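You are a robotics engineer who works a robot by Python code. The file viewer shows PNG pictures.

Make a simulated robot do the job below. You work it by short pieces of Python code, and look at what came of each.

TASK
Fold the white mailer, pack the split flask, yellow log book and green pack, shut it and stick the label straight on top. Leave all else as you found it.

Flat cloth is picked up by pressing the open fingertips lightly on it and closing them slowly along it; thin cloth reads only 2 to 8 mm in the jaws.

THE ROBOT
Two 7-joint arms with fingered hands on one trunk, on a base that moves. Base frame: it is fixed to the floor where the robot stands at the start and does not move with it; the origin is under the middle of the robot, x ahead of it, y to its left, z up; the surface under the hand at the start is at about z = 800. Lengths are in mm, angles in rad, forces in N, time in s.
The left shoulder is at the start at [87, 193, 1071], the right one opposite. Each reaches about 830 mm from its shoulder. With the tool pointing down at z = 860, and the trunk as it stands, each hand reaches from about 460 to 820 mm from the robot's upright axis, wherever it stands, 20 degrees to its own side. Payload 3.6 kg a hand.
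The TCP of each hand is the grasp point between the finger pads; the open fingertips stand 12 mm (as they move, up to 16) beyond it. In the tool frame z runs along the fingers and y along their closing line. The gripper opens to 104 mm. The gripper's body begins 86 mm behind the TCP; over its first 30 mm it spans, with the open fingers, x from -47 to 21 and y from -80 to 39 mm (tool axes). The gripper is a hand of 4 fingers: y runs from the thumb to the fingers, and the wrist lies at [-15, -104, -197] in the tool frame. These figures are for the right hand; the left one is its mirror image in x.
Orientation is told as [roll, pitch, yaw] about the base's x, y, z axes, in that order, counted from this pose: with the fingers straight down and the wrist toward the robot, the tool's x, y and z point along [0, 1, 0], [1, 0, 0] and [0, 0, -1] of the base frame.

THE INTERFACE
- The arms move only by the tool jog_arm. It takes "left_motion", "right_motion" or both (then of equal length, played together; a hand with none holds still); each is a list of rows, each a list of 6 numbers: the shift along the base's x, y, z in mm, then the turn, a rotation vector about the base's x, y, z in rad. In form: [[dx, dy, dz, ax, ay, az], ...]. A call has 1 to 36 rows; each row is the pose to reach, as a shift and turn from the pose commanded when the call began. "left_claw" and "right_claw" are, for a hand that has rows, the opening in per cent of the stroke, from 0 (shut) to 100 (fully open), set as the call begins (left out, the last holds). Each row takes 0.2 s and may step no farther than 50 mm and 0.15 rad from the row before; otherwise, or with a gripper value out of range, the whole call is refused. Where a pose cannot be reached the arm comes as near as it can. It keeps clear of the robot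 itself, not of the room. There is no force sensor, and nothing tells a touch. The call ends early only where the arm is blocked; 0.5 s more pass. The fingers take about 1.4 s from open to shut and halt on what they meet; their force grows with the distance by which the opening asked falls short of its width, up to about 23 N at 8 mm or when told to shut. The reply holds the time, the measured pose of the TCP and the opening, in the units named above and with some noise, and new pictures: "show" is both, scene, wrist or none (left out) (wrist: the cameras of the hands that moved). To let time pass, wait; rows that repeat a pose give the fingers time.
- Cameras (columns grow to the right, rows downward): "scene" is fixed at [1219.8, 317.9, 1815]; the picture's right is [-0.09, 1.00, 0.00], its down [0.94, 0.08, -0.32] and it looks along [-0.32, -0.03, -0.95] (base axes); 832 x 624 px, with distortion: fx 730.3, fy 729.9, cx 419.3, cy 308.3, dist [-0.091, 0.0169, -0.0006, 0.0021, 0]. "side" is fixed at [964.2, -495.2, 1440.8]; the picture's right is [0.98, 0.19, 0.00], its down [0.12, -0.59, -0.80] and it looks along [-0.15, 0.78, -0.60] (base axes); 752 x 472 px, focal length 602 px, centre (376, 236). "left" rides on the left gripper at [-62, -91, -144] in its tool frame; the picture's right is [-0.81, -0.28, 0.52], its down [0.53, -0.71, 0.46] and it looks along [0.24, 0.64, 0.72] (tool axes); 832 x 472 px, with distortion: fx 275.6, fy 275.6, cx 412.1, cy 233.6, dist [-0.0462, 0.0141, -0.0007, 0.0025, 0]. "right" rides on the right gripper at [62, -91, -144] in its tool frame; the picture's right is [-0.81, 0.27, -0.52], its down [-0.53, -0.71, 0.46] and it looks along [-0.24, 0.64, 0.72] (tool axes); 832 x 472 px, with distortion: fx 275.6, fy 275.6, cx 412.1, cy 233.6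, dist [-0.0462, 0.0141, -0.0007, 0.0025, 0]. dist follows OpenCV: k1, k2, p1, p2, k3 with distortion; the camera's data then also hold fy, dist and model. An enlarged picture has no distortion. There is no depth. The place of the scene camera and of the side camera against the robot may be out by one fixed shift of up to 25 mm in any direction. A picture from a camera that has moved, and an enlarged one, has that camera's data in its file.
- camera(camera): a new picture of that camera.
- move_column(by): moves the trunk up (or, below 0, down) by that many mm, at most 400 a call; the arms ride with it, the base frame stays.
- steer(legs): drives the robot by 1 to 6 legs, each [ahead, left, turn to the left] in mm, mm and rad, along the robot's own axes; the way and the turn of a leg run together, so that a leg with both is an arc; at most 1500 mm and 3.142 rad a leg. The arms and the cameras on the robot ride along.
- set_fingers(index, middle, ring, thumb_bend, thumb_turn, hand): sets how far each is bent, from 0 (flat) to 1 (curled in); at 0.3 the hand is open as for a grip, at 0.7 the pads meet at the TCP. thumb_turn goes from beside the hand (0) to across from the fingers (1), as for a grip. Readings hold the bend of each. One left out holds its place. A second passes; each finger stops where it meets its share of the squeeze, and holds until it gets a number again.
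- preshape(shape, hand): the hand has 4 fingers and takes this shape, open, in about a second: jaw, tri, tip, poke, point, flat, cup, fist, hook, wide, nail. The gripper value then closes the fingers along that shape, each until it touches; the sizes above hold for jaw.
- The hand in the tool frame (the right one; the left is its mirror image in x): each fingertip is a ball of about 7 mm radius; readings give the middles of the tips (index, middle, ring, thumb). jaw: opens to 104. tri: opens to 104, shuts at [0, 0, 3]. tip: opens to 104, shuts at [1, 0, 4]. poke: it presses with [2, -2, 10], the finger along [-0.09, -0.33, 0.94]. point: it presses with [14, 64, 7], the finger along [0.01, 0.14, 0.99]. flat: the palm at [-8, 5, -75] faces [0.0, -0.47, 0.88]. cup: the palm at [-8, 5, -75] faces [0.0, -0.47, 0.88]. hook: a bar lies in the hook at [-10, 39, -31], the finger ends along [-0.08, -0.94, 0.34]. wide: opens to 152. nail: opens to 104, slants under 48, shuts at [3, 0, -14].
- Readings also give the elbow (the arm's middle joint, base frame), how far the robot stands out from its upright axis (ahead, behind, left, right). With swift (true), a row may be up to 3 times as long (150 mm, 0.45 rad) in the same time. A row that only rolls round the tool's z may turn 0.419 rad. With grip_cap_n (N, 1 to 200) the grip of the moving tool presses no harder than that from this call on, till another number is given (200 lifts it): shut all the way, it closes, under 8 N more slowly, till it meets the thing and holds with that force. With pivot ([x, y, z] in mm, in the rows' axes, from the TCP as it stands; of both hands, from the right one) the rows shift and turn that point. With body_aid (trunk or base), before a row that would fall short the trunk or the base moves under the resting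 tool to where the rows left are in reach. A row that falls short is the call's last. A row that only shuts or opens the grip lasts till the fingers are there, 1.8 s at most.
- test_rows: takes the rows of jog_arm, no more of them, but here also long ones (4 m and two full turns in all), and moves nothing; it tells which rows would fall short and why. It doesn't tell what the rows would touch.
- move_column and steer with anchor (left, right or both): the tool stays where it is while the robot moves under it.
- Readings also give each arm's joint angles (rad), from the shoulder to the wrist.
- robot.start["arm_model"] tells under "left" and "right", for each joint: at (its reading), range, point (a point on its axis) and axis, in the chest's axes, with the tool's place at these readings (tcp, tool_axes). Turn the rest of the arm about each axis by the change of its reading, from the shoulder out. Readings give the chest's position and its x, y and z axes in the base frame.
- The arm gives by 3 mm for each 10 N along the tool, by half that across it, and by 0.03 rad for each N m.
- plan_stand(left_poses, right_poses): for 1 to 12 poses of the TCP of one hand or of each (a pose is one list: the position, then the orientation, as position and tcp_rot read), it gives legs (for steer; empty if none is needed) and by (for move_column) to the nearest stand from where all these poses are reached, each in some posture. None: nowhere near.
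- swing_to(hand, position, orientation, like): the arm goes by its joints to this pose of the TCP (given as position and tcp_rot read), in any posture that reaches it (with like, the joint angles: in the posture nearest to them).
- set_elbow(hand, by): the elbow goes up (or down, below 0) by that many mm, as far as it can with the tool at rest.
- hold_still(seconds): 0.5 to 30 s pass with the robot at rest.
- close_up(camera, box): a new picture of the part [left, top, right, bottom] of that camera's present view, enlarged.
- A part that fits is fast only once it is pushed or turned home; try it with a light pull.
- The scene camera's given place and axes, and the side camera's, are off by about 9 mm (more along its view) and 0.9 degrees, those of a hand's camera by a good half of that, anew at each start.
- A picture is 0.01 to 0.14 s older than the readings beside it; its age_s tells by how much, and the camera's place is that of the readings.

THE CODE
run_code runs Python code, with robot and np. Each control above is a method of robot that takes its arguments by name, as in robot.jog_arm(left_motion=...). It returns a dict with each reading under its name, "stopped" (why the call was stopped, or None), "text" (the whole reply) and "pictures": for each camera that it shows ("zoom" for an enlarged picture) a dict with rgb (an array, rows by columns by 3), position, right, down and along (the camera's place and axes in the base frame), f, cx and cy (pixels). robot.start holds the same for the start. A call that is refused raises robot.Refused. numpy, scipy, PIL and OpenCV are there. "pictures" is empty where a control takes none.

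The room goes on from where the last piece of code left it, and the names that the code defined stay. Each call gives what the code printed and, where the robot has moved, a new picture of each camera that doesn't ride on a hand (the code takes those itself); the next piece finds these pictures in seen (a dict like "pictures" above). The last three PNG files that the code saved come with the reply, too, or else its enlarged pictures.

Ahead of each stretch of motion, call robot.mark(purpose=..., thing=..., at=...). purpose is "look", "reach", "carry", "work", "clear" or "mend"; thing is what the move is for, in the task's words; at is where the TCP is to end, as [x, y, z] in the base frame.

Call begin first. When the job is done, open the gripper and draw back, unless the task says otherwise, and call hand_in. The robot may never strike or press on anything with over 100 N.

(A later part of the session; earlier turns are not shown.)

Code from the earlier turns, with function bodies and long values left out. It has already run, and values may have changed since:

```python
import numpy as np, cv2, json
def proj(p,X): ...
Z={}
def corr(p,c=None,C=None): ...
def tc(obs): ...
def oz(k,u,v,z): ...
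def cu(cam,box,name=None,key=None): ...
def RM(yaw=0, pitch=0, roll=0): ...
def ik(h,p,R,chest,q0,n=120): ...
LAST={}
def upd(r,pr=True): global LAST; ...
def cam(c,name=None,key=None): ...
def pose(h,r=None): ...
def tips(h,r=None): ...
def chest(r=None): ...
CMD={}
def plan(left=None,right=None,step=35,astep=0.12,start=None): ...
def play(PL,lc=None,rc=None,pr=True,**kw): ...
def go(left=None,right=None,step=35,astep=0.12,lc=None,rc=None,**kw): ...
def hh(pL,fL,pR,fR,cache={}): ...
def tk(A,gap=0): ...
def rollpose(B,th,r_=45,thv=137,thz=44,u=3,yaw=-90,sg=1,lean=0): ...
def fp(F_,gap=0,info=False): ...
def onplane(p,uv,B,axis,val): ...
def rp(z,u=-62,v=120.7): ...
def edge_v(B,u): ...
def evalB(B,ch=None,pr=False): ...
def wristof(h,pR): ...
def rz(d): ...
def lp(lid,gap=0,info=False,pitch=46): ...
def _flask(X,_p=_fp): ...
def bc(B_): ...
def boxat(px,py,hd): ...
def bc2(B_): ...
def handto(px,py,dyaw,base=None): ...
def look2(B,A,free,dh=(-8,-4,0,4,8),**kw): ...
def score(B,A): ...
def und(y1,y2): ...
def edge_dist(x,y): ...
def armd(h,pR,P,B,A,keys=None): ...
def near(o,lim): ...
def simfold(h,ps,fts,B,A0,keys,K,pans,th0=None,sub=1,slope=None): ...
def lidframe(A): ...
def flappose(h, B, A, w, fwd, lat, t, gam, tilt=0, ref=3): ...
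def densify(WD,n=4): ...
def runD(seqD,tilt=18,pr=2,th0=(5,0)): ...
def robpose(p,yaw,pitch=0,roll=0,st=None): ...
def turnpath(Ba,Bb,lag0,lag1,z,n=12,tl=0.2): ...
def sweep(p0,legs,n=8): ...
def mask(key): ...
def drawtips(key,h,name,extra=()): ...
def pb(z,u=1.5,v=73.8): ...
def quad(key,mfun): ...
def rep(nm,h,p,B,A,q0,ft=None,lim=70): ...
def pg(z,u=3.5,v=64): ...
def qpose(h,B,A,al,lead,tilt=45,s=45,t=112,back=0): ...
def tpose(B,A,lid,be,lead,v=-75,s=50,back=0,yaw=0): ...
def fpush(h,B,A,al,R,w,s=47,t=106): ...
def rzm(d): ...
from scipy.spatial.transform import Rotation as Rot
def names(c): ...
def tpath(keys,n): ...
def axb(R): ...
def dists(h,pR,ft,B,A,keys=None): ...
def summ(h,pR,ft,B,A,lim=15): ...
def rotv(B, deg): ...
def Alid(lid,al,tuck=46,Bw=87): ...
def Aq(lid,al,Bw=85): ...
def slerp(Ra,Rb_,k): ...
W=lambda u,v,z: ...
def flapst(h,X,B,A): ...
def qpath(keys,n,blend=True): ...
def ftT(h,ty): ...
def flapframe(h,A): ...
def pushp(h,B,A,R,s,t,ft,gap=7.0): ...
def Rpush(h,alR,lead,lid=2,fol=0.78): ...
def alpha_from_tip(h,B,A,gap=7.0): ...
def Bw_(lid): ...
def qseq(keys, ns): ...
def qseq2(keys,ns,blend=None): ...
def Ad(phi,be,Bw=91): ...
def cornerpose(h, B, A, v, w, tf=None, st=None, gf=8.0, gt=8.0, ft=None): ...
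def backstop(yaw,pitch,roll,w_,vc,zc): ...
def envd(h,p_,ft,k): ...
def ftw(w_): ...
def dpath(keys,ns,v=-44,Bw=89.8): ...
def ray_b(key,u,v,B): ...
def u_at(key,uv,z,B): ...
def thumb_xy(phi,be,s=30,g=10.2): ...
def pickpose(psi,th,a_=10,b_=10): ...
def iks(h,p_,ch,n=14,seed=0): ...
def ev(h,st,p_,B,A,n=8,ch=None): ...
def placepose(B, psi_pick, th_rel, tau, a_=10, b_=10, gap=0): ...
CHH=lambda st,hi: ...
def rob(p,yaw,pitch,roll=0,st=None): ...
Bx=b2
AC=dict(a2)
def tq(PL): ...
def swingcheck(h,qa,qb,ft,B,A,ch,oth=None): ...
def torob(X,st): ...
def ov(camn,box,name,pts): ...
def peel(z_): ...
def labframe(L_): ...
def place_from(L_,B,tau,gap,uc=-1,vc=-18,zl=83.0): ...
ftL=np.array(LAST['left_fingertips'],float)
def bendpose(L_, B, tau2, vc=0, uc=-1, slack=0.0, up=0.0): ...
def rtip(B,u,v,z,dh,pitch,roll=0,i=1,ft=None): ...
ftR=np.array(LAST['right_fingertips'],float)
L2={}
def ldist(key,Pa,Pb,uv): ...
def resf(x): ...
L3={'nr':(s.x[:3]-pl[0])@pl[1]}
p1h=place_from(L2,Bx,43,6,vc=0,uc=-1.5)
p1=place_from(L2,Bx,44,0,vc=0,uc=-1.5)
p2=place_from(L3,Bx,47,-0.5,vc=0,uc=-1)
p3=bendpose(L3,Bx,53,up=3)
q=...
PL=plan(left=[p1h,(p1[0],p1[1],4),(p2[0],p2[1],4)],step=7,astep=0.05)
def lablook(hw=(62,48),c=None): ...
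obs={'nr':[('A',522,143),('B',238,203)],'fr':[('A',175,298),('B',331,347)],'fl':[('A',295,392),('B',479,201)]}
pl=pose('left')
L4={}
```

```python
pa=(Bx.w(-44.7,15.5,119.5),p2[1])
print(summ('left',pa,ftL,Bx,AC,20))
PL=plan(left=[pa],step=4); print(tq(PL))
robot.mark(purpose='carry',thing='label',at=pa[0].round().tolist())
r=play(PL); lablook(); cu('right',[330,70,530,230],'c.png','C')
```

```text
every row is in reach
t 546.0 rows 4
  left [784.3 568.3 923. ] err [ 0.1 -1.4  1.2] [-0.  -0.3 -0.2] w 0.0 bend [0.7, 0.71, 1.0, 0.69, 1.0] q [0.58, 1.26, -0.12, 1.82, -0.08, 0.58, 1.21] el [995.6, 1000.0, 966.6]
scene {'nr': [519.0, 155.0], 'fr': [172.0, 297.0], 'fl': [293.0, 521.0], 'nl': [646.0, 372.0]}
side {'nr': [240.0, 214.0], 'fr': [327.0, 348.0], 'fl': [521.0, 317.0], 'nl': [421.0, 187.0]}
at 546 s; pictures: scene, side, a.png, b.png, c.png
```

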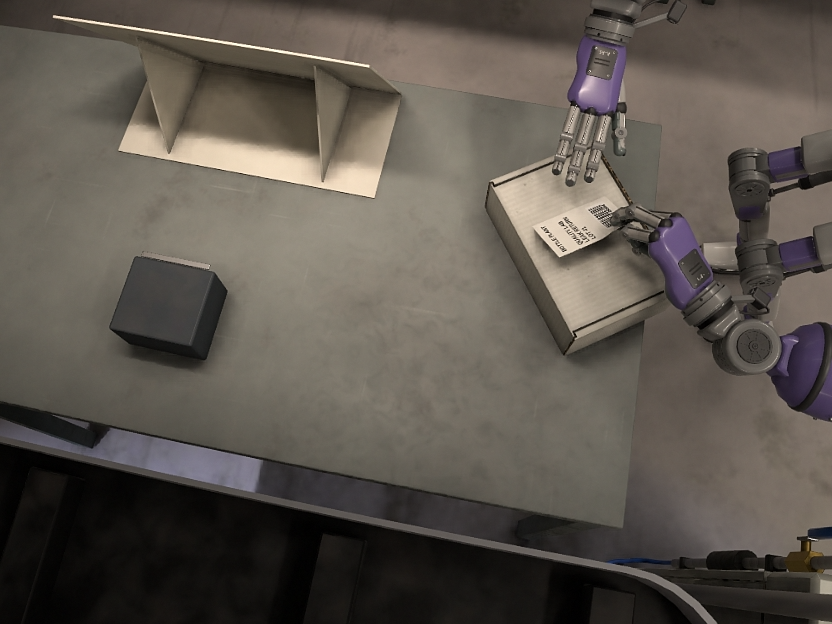

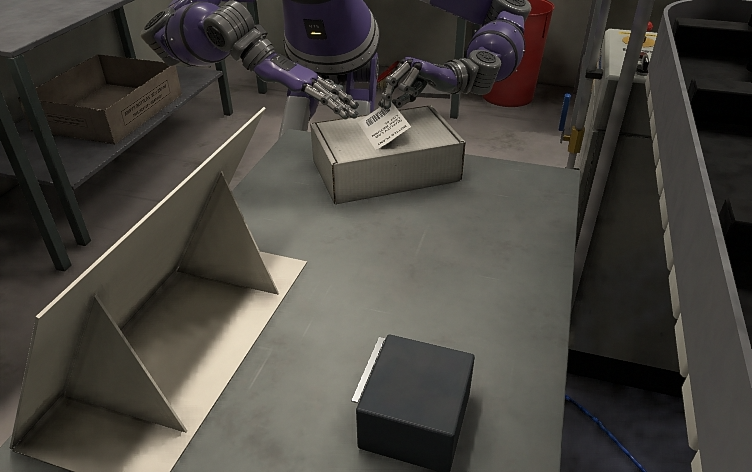

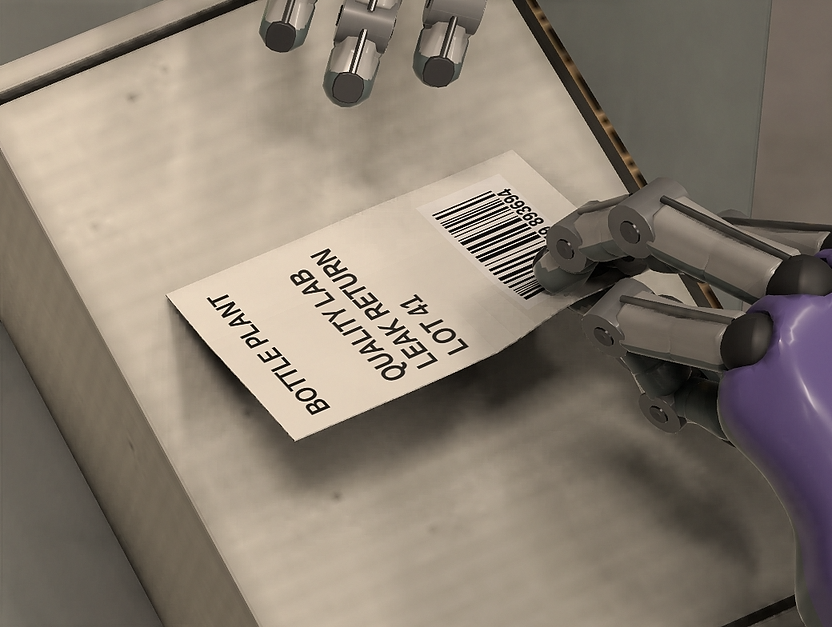

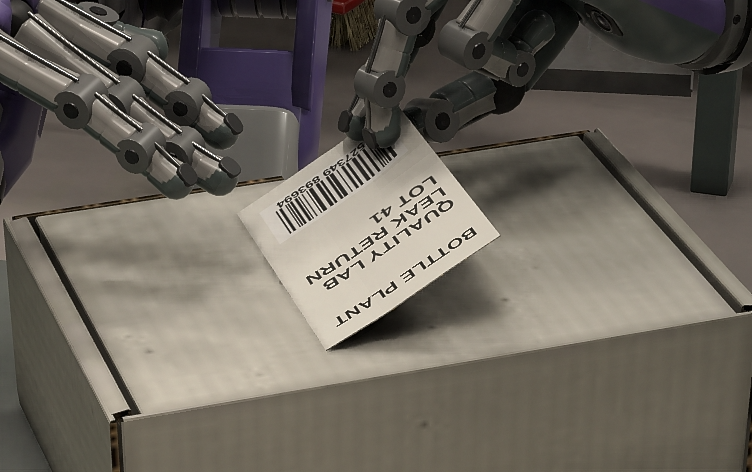

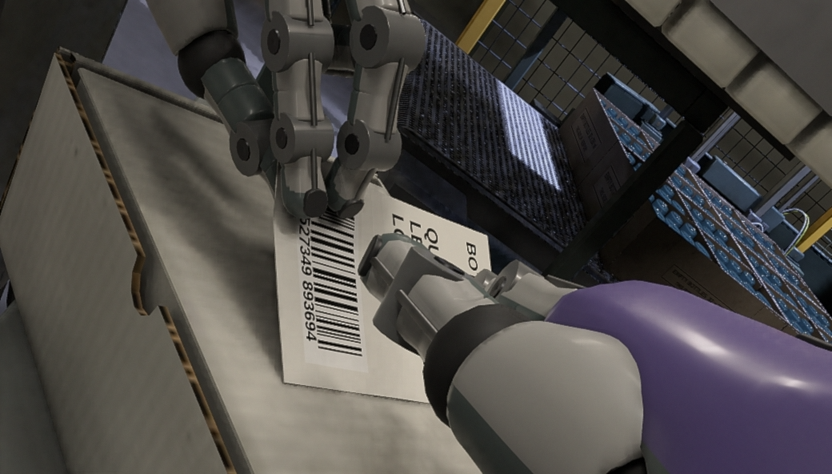

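```python
obs={'nr':[('A',513,150),('B',237,213)],'fr':[('A',166,294),('B',328,350)],'fl':[('A',295,440),('B',501,235)],'kl':[('A',497,353),('B',435,152)]}
pl=pose('left'); L4={}
for k,o in obs.items():
    X,e=tc(o); L4[k]=(X-pl[0])@pl[1]; print(k,Bx.b(X).round(1),np.round(e,1),L4[k].round(1))
print(Bx.b(tips('left')).round(1))
c=Bx.w(-30,0,100)
pic=cam('side'); u_,v_=np.ravel(proj(corr(pic),c))[:2]; cu('side',[u_-32,v_-23,u_+32,v_+23],'b.png','B2')
pic=cam('scene'); u_,v_=np.ravel(proj(corr(pic),c))[:2]; cu('scene',[u_-42,v_-30,u_+42,v_+30],'a.png','A2')
cam('left','c.png','left')
```

```text
nr [-56.3 -39.6  84.2] [0.1 0.1] [-31.5  -2.1  58.9]
fr [ 57.9 -38.8  83.5] [0.6 0.6] [77.7  2.8 92.1]
fl [ 57.4  27.6 119.2] [0.6 0.6] [99.6 -2.9 20.2]
kl [ -5.6  26.1 122.6] [1.5 1.5] [39.4 -2.4  1.1]
[[-49.4   7.9 120.8]
 [-34.5  12.  125.1]
 [-38.7  75.8 154.5]
 [-43.   17.2 113.6]]
at 546 s; pictures: b.png, a.png, c.png
```

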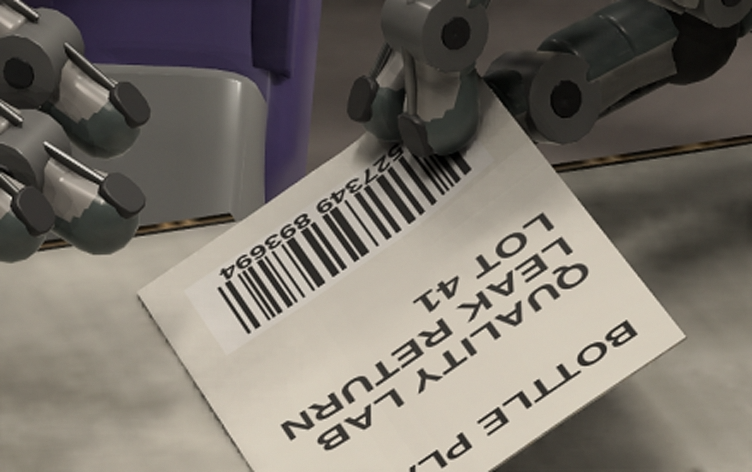

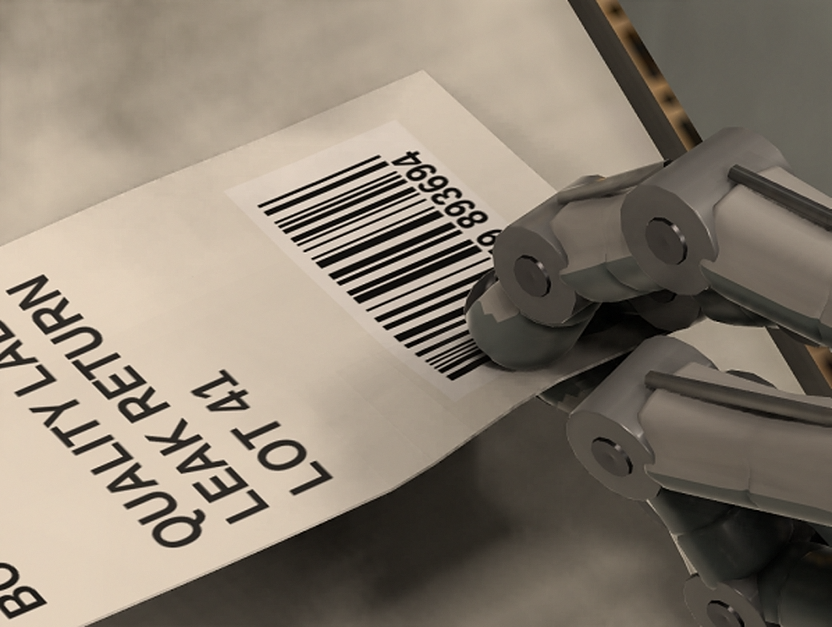

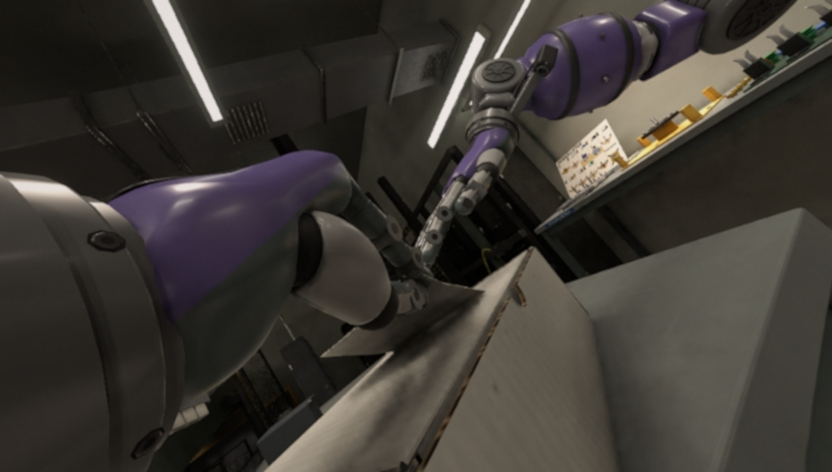

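```python
ux=Bx.R[:,0]
def rotu(R_,deg): return Rot.from_rotvec(np.radians(deg)*ux).as_matrix()@R_
for z in(104,107,110):
  for dt in(0,-3,-6,-9):
    v=-39.2+np.sqrt(66**2-(z+1-83.5)**2)
    p_=(Bx.w(-44.7,v,z),rotu(p2[1],dt))
    q,e,an,P=ik('left',p_[0],p_[1],chest(),LAST['left_joint angles'])
    fo=ftL.copy(); fo[3,1]-=7; fo[:2,1]+=7
    out,N,X,r_=dists('left',p_,fo,Bx,AC); d=np.min(list(out.values()),0); o=np.argsort(d)[:3]
    print(z,dt,round(v,1),[(N[i],round(d[i])) for i in o],near(armd('left',p_,P,Bx,AC),60))
```

```text
104 0 23.2 [('thumb2', -2), ('thumb_tip', -1), ('thumb3', -1)] {}
104 -3 23.2 [('thumb2', -4), ('thumb3', -3), ('thumb3', -2)] {}
104 -6 23.2 [('thumb2', -5), ('thumb3', -4), ('thumb2', -3)] {}
104 -9 23.2 [('thumb2', -7), ('thumb3', -6), ('thumb2', -5)] {}
107 0 22.1 [('thumb2', 1), ('thumb_tip', 2), ('thumb3', 2)] {}
107 -3 22.1 [('thumb2', -1), ('thumb3', 0), ('thumb3', 1)] {}
107 -6 22.1 [('thumb2', -2), ('thumb3', -1), ('thumb2', 0)] {}
107 -9 22.1 [('thumb2', -4), ('thumb3', -3), ('thumb2', -2)] {}
110 0 20.8 [('thumb2', 4), ('thumb_tip', 5), ('thumb3', 5)] {}
110 -3 20.8 [('thumb2', 2), ('thumb3', 3), ('thumb3', 4)] {}
110 -6 20.8 [('thumb2', 1), ('thumb3', 2), ('thumb2', 3)] {}
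110 -9 20.8 [('thumb2', -1), ('thumb3', 0), ('thumb2', 1)] {}
at 546 s; pictures: none, as the robot has not moved
```

```python
robot.mark(purpose='reach',thing='label',at=rtip(Bx,-9,-32,90,66,12)[0].round().tolist())
r=robot.set_fingers(index=0.08,ring=0.08,hand='right'); upd(r,False)
ftR=np.array(LAST['right_fingertips'],float); print(r['time'],ftR,LAST['right_bend'])
print(Bx.b(tips('right')).round(1)); print(Bx.b(pose('left')[0]).round(1))
```

```text
546.9 [[  9.9  86.6 -15.1]
 [-11.5 103.5 -16.5]
 [-31.2  89.  -14.8]
 [ 41.5  55.5 -47.3]] [0.08, 0.01, 0.08, 0.7, 0.0]
[[-31.4 -60.6 124.9]
 [ -4.6 -61.9 129.8]
 [  1.6 -85.2 125. ]
 [-79.5 -68.8 150. ]]
[-43.3  14.8 120.6]
at 547 s; pictures: scene, side
```

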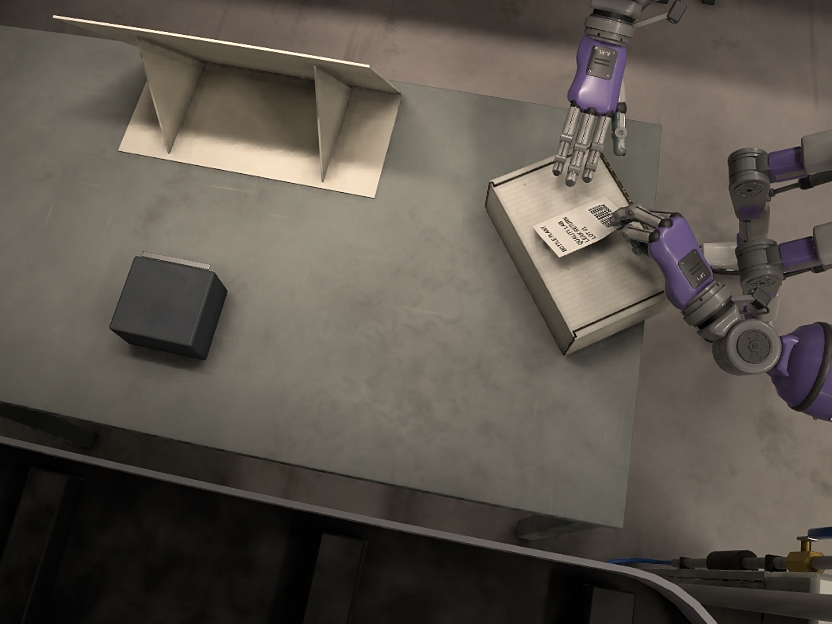

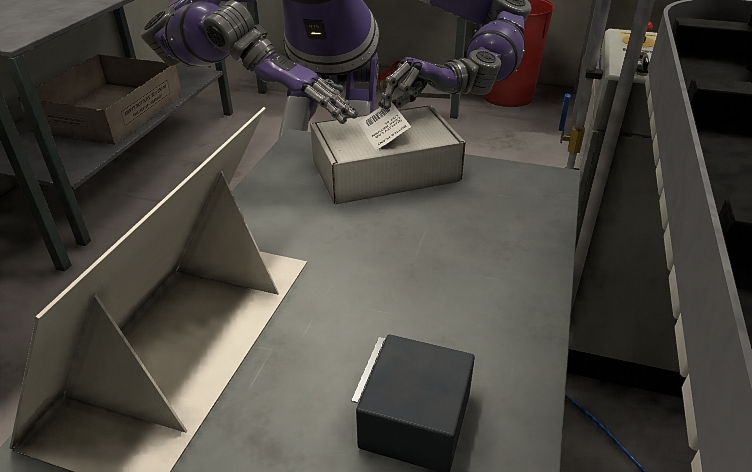

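```python
pb=(Bx.w(-44.9,21.3,109.5),rotu(p2[1],-1))
rP=lambda z,v=-32.: rtip(Bx,-1,v,z,51,-3.5)
print(Bx.b(rP(90)[0]+ftR@rP(90)[1].T).round(1),'hh',hh(pb,ftL,rP(90),ftR),summ('right',rP(90),ftR,Bx,AC,10))
PL=plan(left=[pb],right=[rtip(Bx,-2,-42,112,51,2),(rP(99)[0],rP(99)[1],6)],step=10,astep=0.06)
print(len(PL['left']),tq(PL),[round(hh(a,ftL,b,ftR)) for a,b in zip(PL['left'],PL['right'])])
robot.mark(purpose='carry',thing='label',at=pb[0].round().tolist())
r=play(PL); lablook(); cu('right',[330,70,530,230],'c.png','C')
print(Bx.b(tips('right')).round(1)); print(Bx.b(tips('left')).round(1))
```

```text
[[-28.3 -31.7  89.6]
 [ -1.  -32.   90. ]
 [  5.1 -55.7  89.2]
 [-71.2 -34.4 123.7]] hh 39.95314646230358 lid:ring_tip -2; lid:ring3 4
5 every row is in reach [54, 49, 45, 41, 38]
t 548.4 rows 5
  left [788.  573.8 913. ] err [-1.2  1.1  1.2] [ 0.3 -0.1 -0.2] w 0.0 bend [0.7, 0.71, 1.0, 0.7, 1.0] q [0.53, 1.24, -0.09, 1.8, -0.07, 0.61, 1.18] el [992.8, 1004.4, 959.6]
  right [662.5 539.9 890.1] err [-0.4  0.9 -1. ] [-0.  -0.2 -0.2] w 38.9 bend [0.08, 0.01, 0.08, 0.7, 0.0] q [1.98, 0.03, -1.13, 1.17, 1.38, -1.32, -0.31] el [336.5, 700.9, 1015.4]
scene {'nr': [519.0, 155.0], 'fr': [172.0, 297.0], 'fl': [293.0, 521.0], 'nl': [646.0, 372.0]}
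side {'nr': [240.0, 214.0], 'fr': [327.0, 348.0], 'fl': [521.0, 317.0], 'nl': [421.0, 187.0]}
[[-29.  -31.8  97.9]
 [ -1.7 -32.2  98.3]
 [  4.3 -55.9  97.4]
 [-71.9 -34.4 131.8]]
[[-52.4  13.8 110.9]
 [-37.6  17.9 115.1]
 [-41.5  82.2 143.4]
 [-46.1  22.9 103.6]]
at 548 s; pictures: scene, side, a.png, b.png, c.png
```

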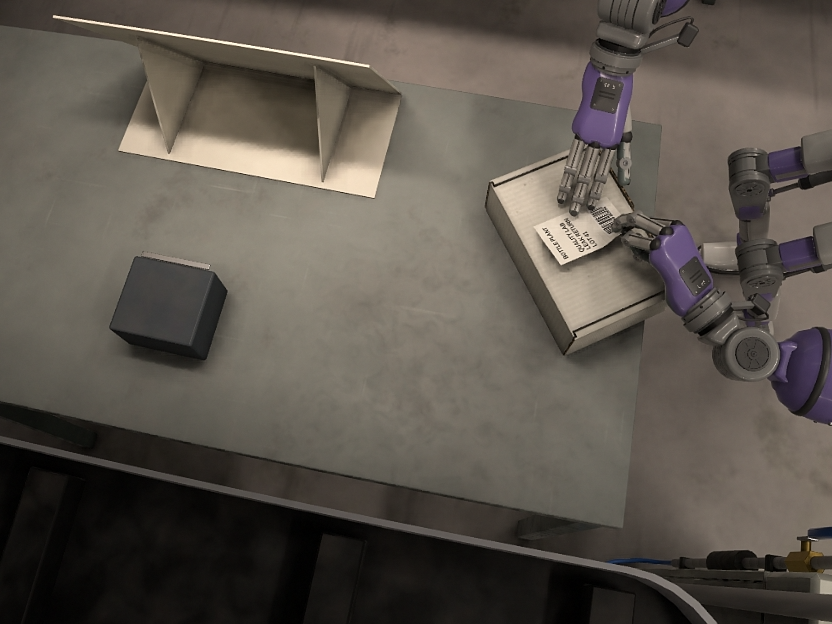

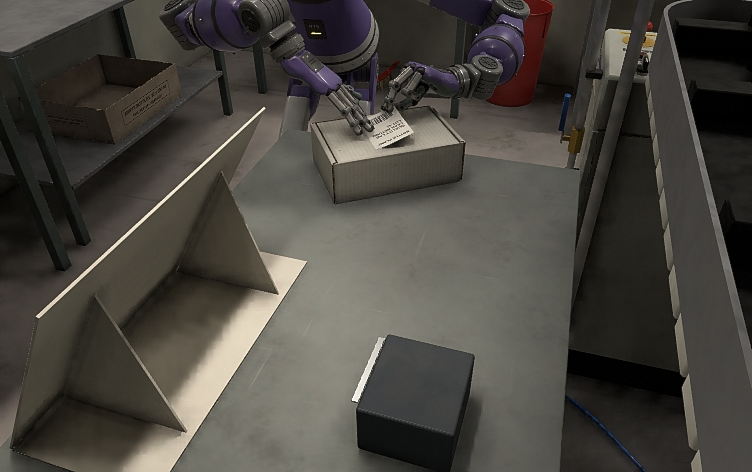

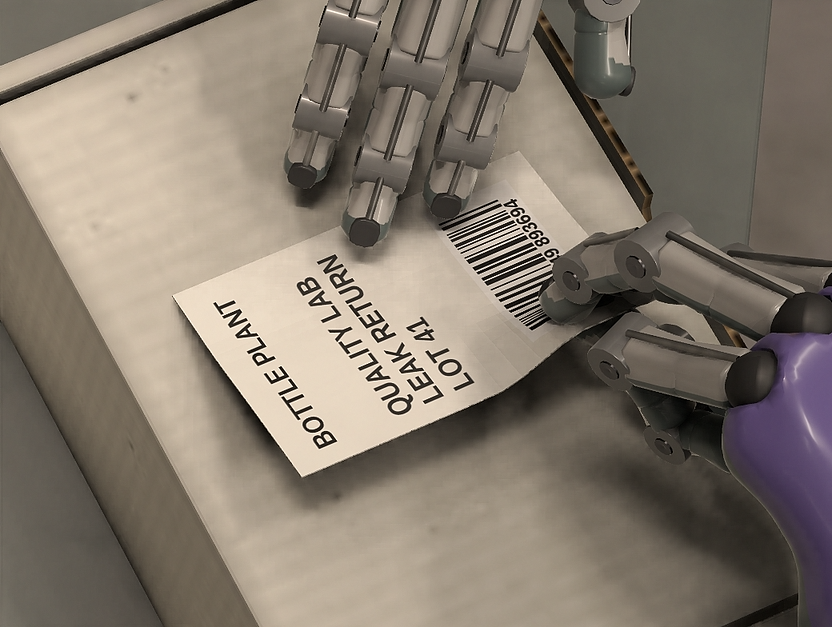

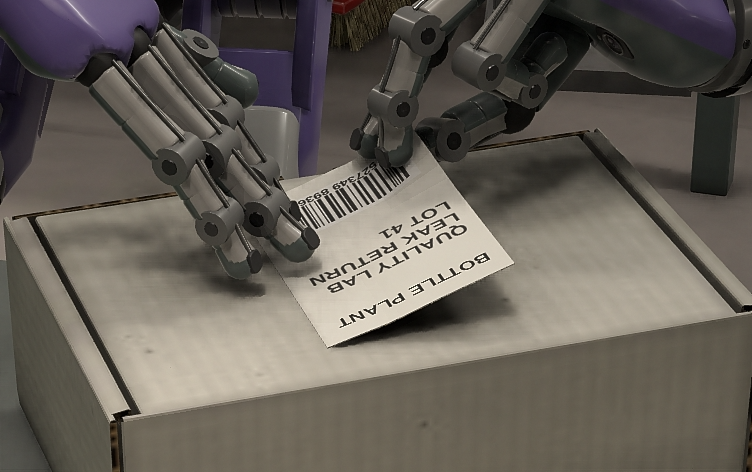

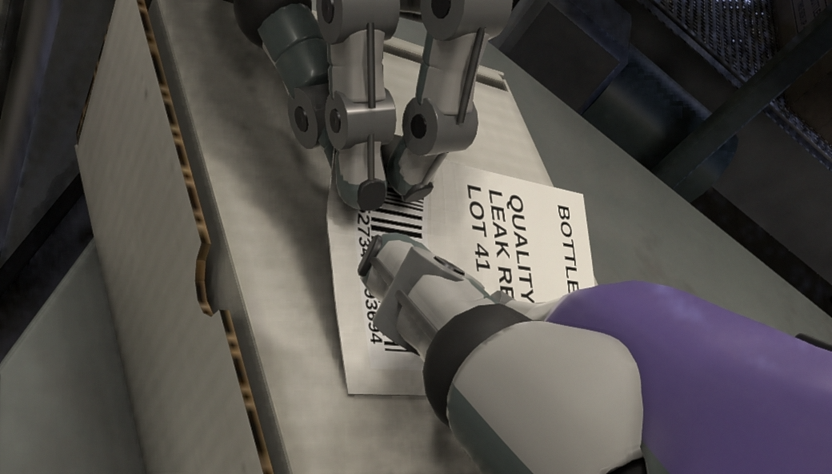

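```python
for k,o in {'fr':[('A',173,294),('B',328,348)],'fl':[('A',302,477),('B',514,262)],'mid tip':[('A',367,222),('B',297,242)],'ring tip':[('A',307,166),('B',239,258)]}.items():
    X,e=tc(o); print(k,Bx.b(X).round(1),np.round(e,1))
print('nr',Bx.b(oz('A',520,151,802.3+83.5)).round(1),'fr',Bx.b(oz('A',173,294,802.3+83.5)).round(1))
# direction of the lid's right edge and back edge in the same picture
a=Bx.b(oz('A',0,107,884.8)); b=Bx.b(oz('A',228,17,884.8)); print('lid edge',a.round(1),b.round(1))
```

```text
fr [ 55.9 -38.2  83.1] [0.6 0.6]
fl [ 55.9  34.  106.3] [0.2 0.2]
mid tip [ -1.  -31.7  97.1] [0.1 0.1]
ring tip [  5.8 -55.6  96.9] [1.2 1.2]
nr [-58.4 -38.8  83.5] fr [ 55.6 -38.6  83.5]
lid edge [  74.9 -113.8   82.5] [  -0.4 -113.6   82.5]
at 548 s; pictures: none, as the robot has not moved
```

```python
pp=rP(88.3,-31)
robot.mark(purpose='work',thing='label',at=pp[0].round().tolist())
r=go(right=[rP(93,-31),(pp[0],pp[1],2.5)],step=6)
lablook(); cu('right',[330,70,530,230],'c.png','C')
print(Bx.b(tips('right')).round(1), np.array(LAST['right_fingertips'])-ftR); print(Bx.b(tips('left')).round(1))
```

```text
t 549.5 rows 3
  right [664.9 538.7 880.8] err [ 1.2 -0.8  0.4] [-0.2 -0.7 -0.1] w 38.5 bend [0.08, 0.0, 0.08, 0.72, 0.06] q [1.96, 0.03, -1.13, 1.17, 1.37, -1.3, -0.32] el [338.8, 702.3, 1009.3]
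scene {'nr': [519.0, 155.0], 'fr': [172.0, 297.0], 'fl': [293.0, 521.0], 'nl': [646.0, 372.0]}
side {'nr': [240.0, 214.0], 'fr': [327.0, 348.0], 'fl': [521.0, 317.0], 'nl': [421.0, 187.0]}
[[-27.6 -28.4  89.6]
 [  0.3 -29.1  89.6]
 [  6.1 -54.   90.8]
 [-70.2 -33.2 123. ]] [[ 1.6  1.1 -0.2]
 [ 0.9  1.2  0.4]
 [ 0.4  0.  -1.7]
 [ 0.   0.   0. ]]
[[-52.4  14.  110.8]
 [-37.6  18.2 115. ]
 [-41.5  82.4 143.3]
 [-46.1  23.2 103.5]]
at 549 s; pictures: scene, side, a.png, b.png, c.png
```

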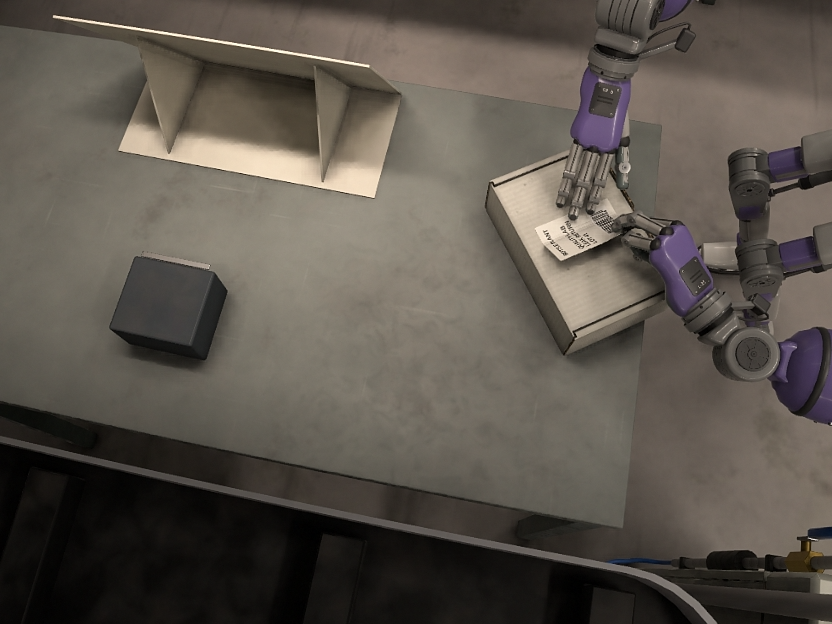

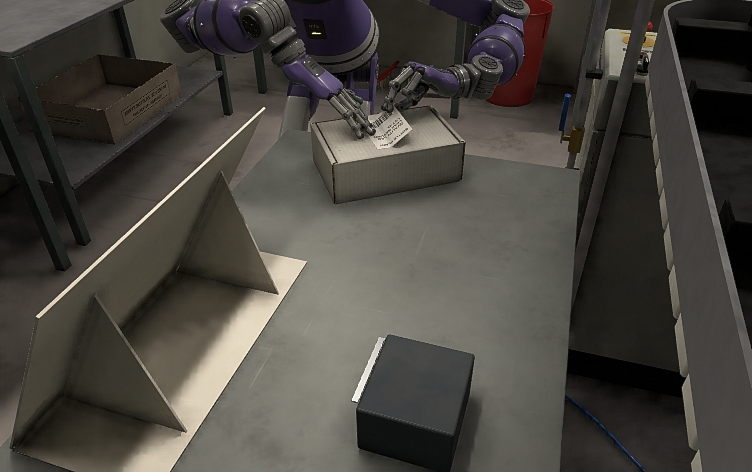

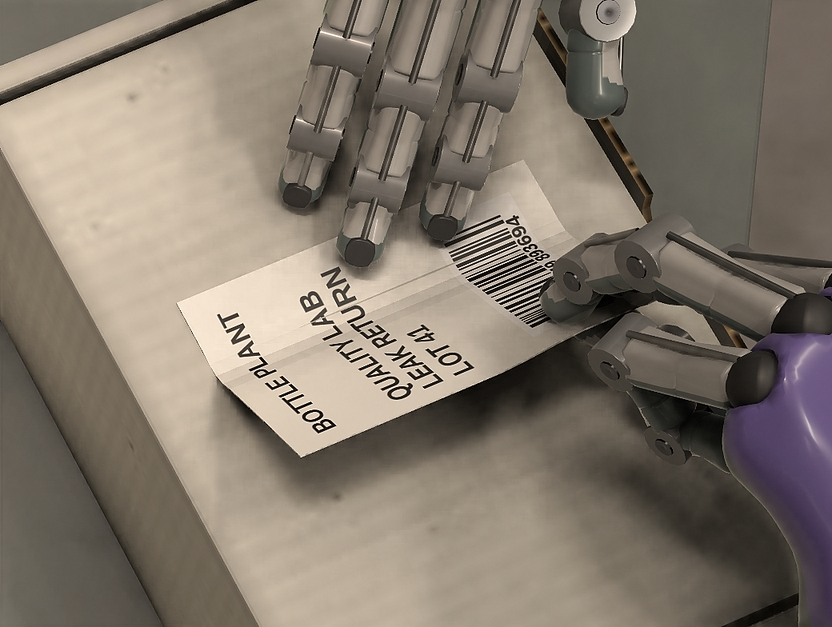

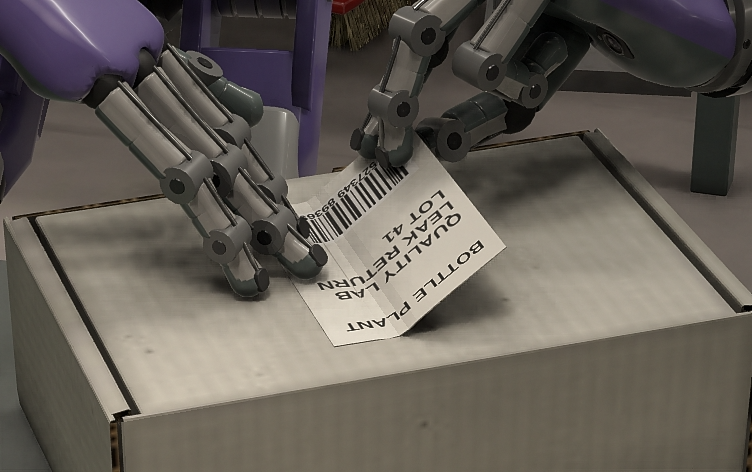

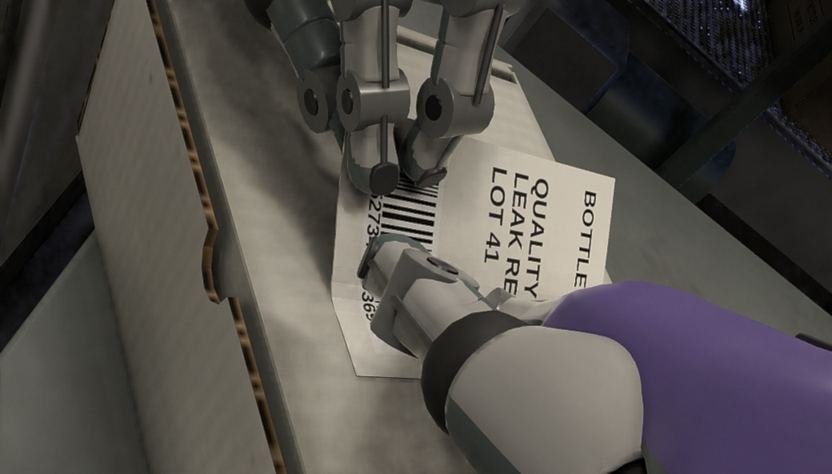

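```python
for k,o in {'fr':[('A',177,304),('B',333,347)],'fk':[('A',215,376),('B',402,335)],'fl':[('A',301,458),('B',506,246)]}.items():
    X,e=tc(o); print(k,Bx.b(X).round(1),np.round(e,1))
print('nr',Bx.b(oz('A',524,160,802.3+83.)).round(1),'fr',Bx.b(oz('A',177,304,802.3+83.)).round(1))
c=Bx.w(15,-10,85)
pic=cam('scene'); u_,v_=np.ravel(proj(corr(pic),c))[:2]; cu('scene',[u_-42,v_-30,u_+42,v_+30],'a.png','A2')
pic=cam('side'); u_,v_=np.ravel(proj(corr(pic),c))[:2]; cu('side',[u_-32,v_-23,u_+32,v_+23],'b.png','B2')
cu('left',[310,230,530,380],'c.png','C')
```

```text
fr [ 55.7 -35.6  82.6] [0. 0.]
fk [56.8 -9.8 84.1] [0.6 0.6]
fl [ 55.9  30.8 113.2] [0. 0.]
nr [-58.3 -36.   83. ] fr [ 55.8 -35.4  83. ]
at 549 s; pictures: a.png, b.png, c.png
```

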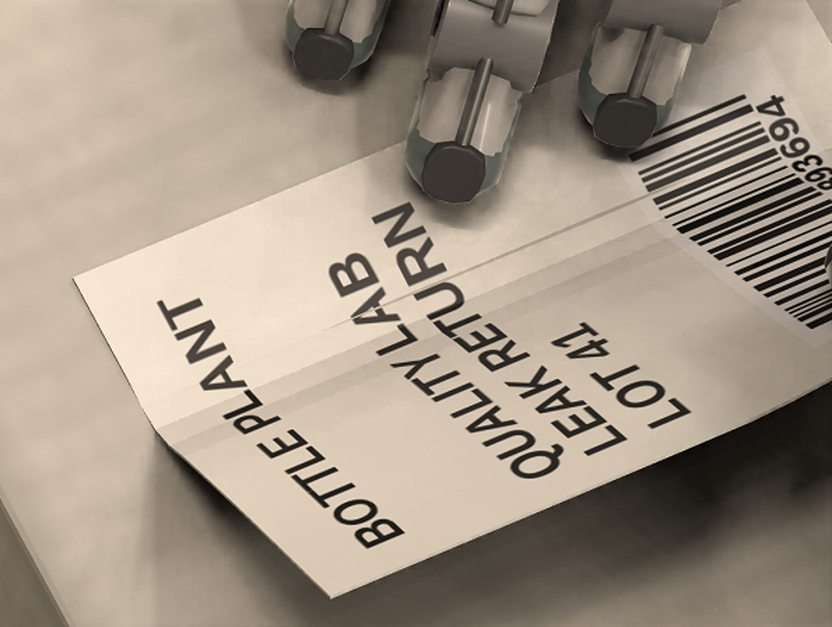

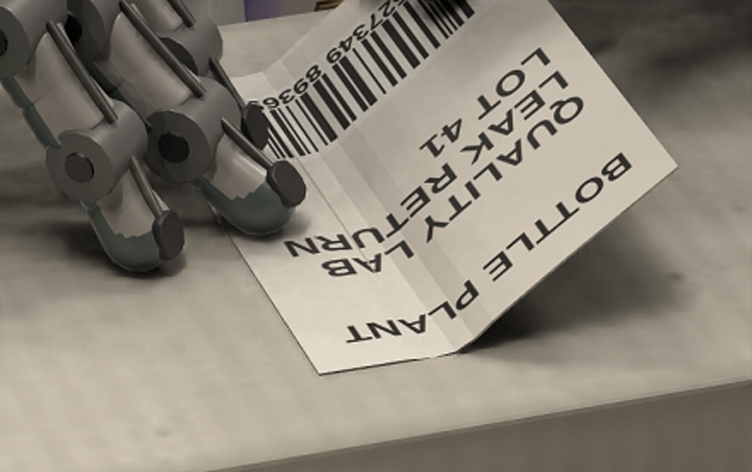

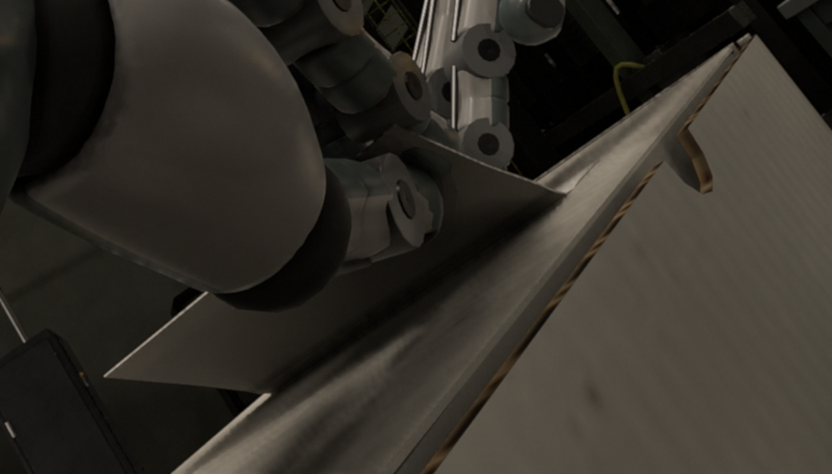

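```python
p0=CMD['left']; print('tool axes in box',(Bx.R.T@p0[1]).round(2))
dirv=Bx.R@np.array([0.05,0.96,0.28])
rows=[(p0[0]+dirv*s+np.array([0,0,dz]),p0[1]) for s,dz in((0.5,0.5),(2,1),(6,1),(14,0),(26,0),(40,0))]
PL={'left':rows}; print(tq(PL))
fo=ftL.copy(); fo[3,1]-=9; fo[:2,1]+=9
for p_ in rows[::2]: print(summ('left',p_,fo,Bx,AC,8))
robot.mark(purpose='clear',thing='label',at=rows[-1][0].round().tolist())
r=play(PL,lc=17)
lablook(); cu('right',[330,70,530,230],'c.png','C')
print(Bx.b(tips('right')).round(1)); print(Bx.b(tips('left')).round(1))
```

```text
tool axes in box [[ 0.9  0.1  0.3]
 [ 0.3 -0.5 -0.8]
 [ 0.1  0.8 -0.5]]
every row is in reach
lid:thumb2 2
lid:thumb2 4

t 552.0 rows 6
  left [824.4 589.  924.9] err [ 0.4 -0.2  1.9] [ 0.3 -0.1 -0.2] w 17.8 bend [0.63, 0.63, 0.95, 0.63, 1.0] q [0.32, 1.3, 0.12, 1.76, -0.01, 0.71, 1.18] el [998.9, 1023.5, 978.1]
scene {'nr': [519.0, 155.0], 'fr': [172.0, 297.0], 'fl': [293.0, 521.0], 'nl': [646.0, 372.0]}
side {'nr': [240.0, 214.0], 'fr': [327.0, 348.0], 'fl': [521.0, 317.0], 'nl': [421.0, 187.0]}
[[-26.1 -28.8  90. ]
 [ -0.8 -30.5  89.7]
 [  7.9 -54.6  91.8]
 [-70.  -34.3 123.2]]
[[-48.9  46.  132.6]
 [-32.6  51.8 136. ]
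 [-34.2 115.9 148.1]
 [-42.7  66.9 104.2]]
at 552 s; pictures: scene, side, a.png, b.png, c.png
```

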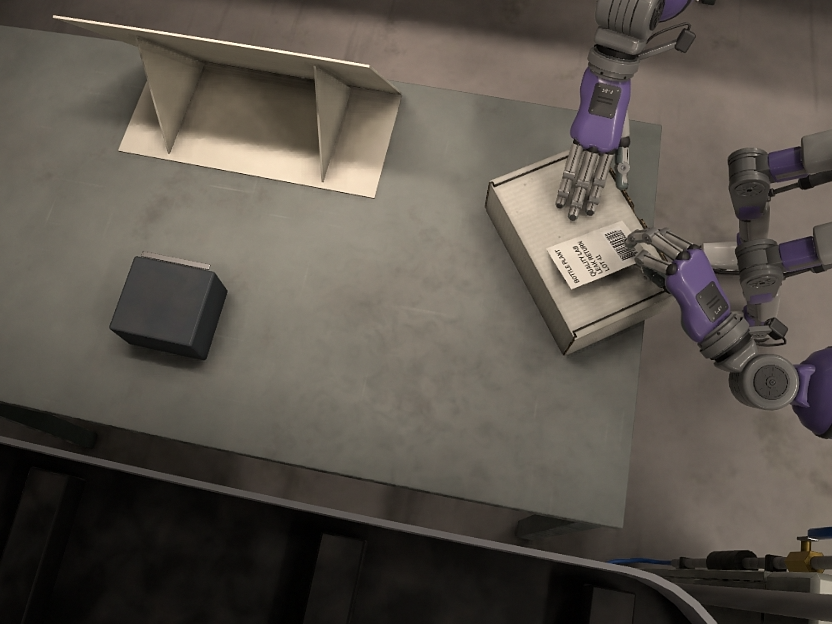

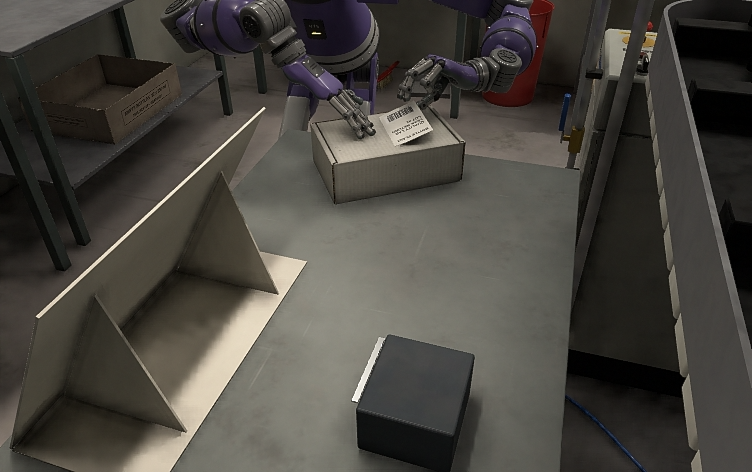

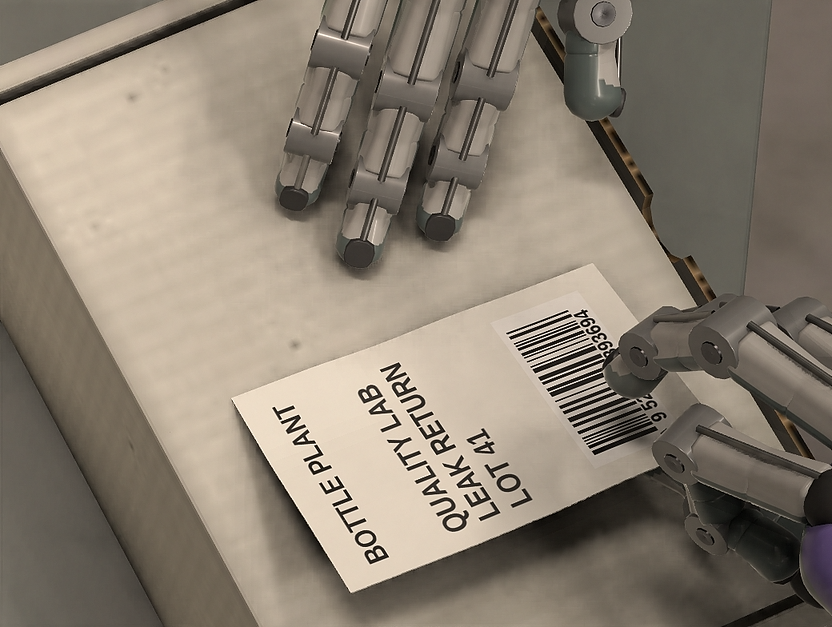

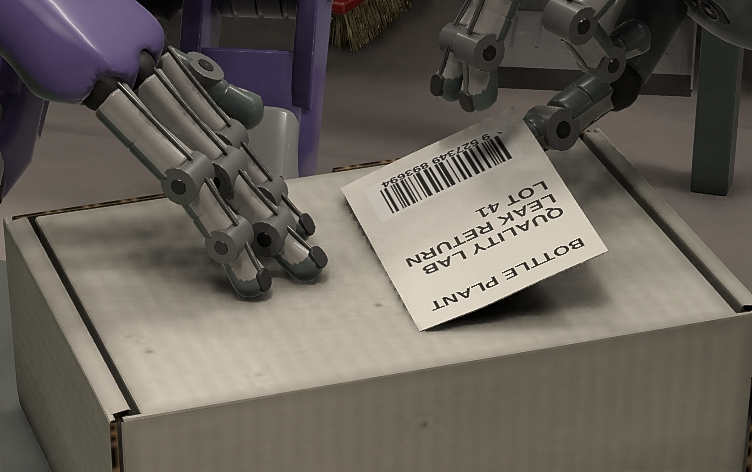

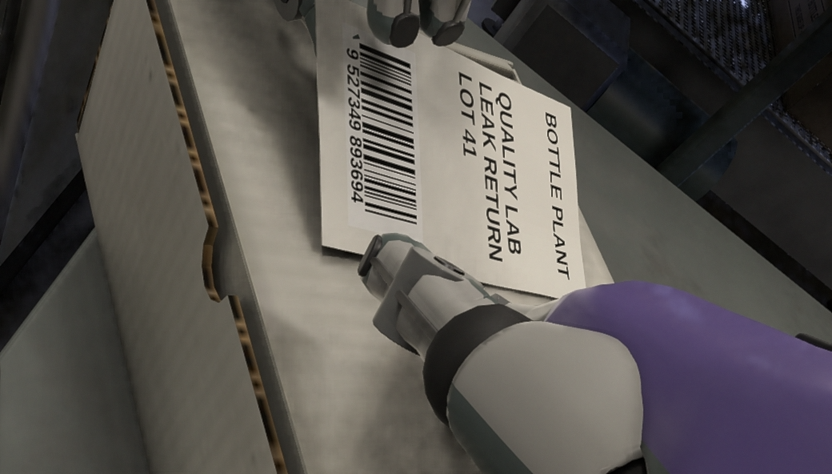

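```python
pl=pose('left')
obs={'nr':[('A',593,263),('B',341,188)],'fr':[('A',232,399),('B',420,330)],'fl':[('A',352,593),('B',608,251)]}
L5={}
for k,o in obs.items():
    X,e=tc(o); L5[k]=(X-pl[0])@pl[1]; print(k,Bx.b(X).round(1),np.round(e,1),L5[k].round(1))
print(np.array(LAST['left_fingertips']))
c=Bx.w(-40,62,110)
pic=cam('side'); u_,v_=np.ravel(proj(corr(pic),c))[:2]; cu('side',[u_-26,v_-18,u_+26,v_+18],'b.png','B2')
cu('left',[330,230,510,350],'c.png','C')
cam('right',key='right'); u_,v_=np.ravel(proj(corr(Z['right']),c))[:2]; cu('right',[u_-60,v_-35,u_+60,v_+45],'a.png','D')
```

```text
nr [-58.    3.6  87.9] [0.6 0.6] [-34.   -1.   58.9]
fr [55.2 -1.9 83.8] [0.2 0.2] [72.2  4.9 98.2]
fl [ 59.   70.  106.5] [0.1 0.1] [ 98.1 -13.1  29.6]
[[ -8.9  15.4   4.3]
 [  8.6  16.2   2.6]
 [ 26.   -7.  -55.8]
 [ -0.2 -19.3   3.8]]
at 552 s; pictures: b.png, c.png, a.png
```

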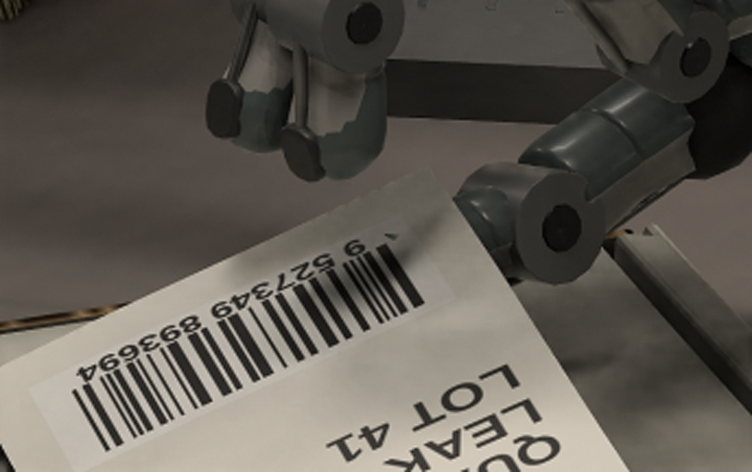

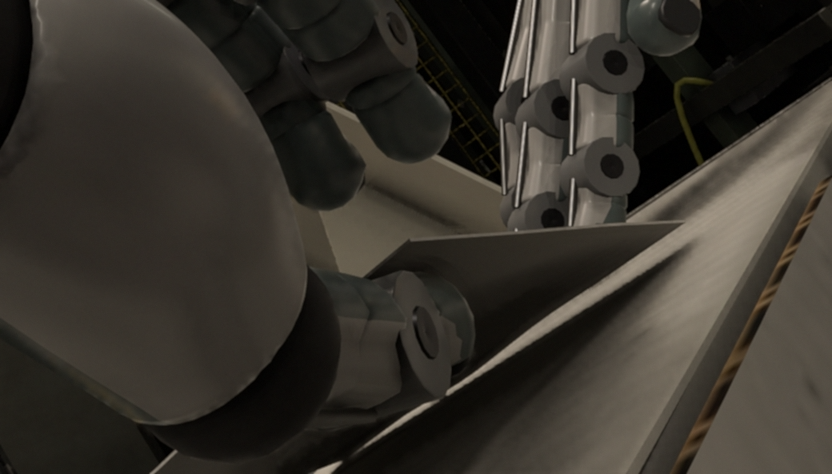

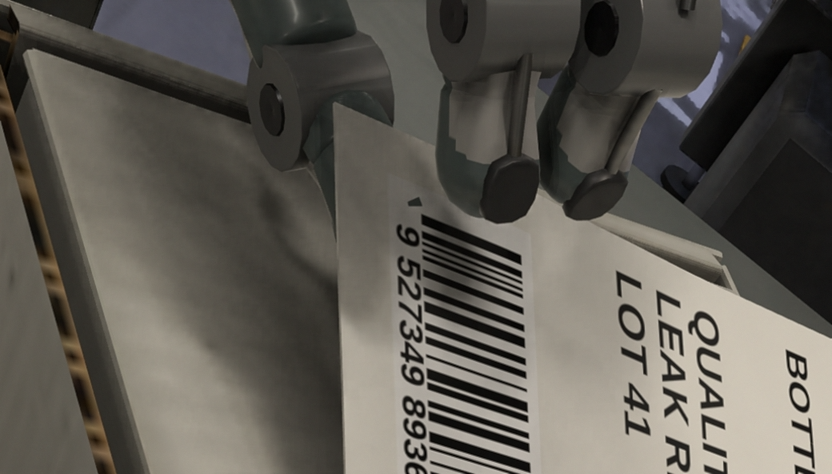

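```python
ftLo=np.array(LAST['left_fingertips'],float)
th=ftLo[3]; p0=CMD['left']
thw=p0[0]+p0[1]@th; print('thumb cmd',Bx.b(thw).round(1))
def lthumb(u,v,z,dyaw=3.0,R_=None):
    R_=rzm(dyaw)@p0[1] if R_ is None else R_
    return (Bx.w(u,v,z)-R_@th,R_)
pb2=lthumb(-43.5,27.5,99.5)
print(summ('left',pb2,ftLo,Bx,AC,12))
pl=pose('left'); 
print({k:Bx.b(pb2[0]+np.array([0,0,1.5])+pb2[1]@v).round(1).tolist() for k,v in L5.items()})
def rP2(u,v,z,tilt=-5,dh=51):
    R_=rotu(RM(Bx.hd+dh,-3.5,0),tilt); return (Bx.w(u,v,z)-R_@ftR[1],R_)
ph=rP2(-14,-25,104); pq=rP2(-14,-23,82)
print(Bx.b(pq[0]+ftR@pq[1].T).round(1),'hh',hh(pb2,ftLo,ph,ftR),hh(pb2,ftLo,pq,ftR))
up_=(CMD['right'][0]+[0,0,12],CMD['right'][1])
PL=plan(left=[(p0[0],p0[1]),lthumb(-43,50,103,1.5),pb2],right=[(up_[0],up_[1],5),ph],step=8,astep=0.05)
print(len(PL['left']),tq(PL))
for a,b in zip(PL['left'],PL['right']): print(Bx.b(a[0]+a[1]@L5['nr']).round(1),Bx.b(b[0]+b[1]@ftR[0]).round(1),round(hh(a,ftLo,b,ftR)))
```

```text
thumb cmd [-43.1  66.6 102.3]
lid:thumb_tip 7
{'nr': [-55.2, -36.7, 84.9], 'fr': [58.1, -35.9, 81.3], 'fl': [57.9, 36.2, 103.7]}
[[-41.3 -22.7  81.6]
 [-14.  -23.   82. ]
 [ -7.9 -46.7  83.3]
 [-84.2 -22.5 115.8]] hh 20.554171739094734 26.79663643821219
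5 every row is in reach
[-57.3  -4.9  86.5] [-28.3 -30.7  92.5] 60
[-56.5 -13.   86.9] [-28.3 -30.7  97.1] 53
[-56.  -20.9  85.8] [-30.4 -29.7 100.5] 45
[-55.6 -28.8  84.6] [-35.8 -27.2 102.1] 32
[-55.2 -36.7  83.4] [-41.3 -24.7 103.6] 21
at 552 s; pictures: scene, side
```

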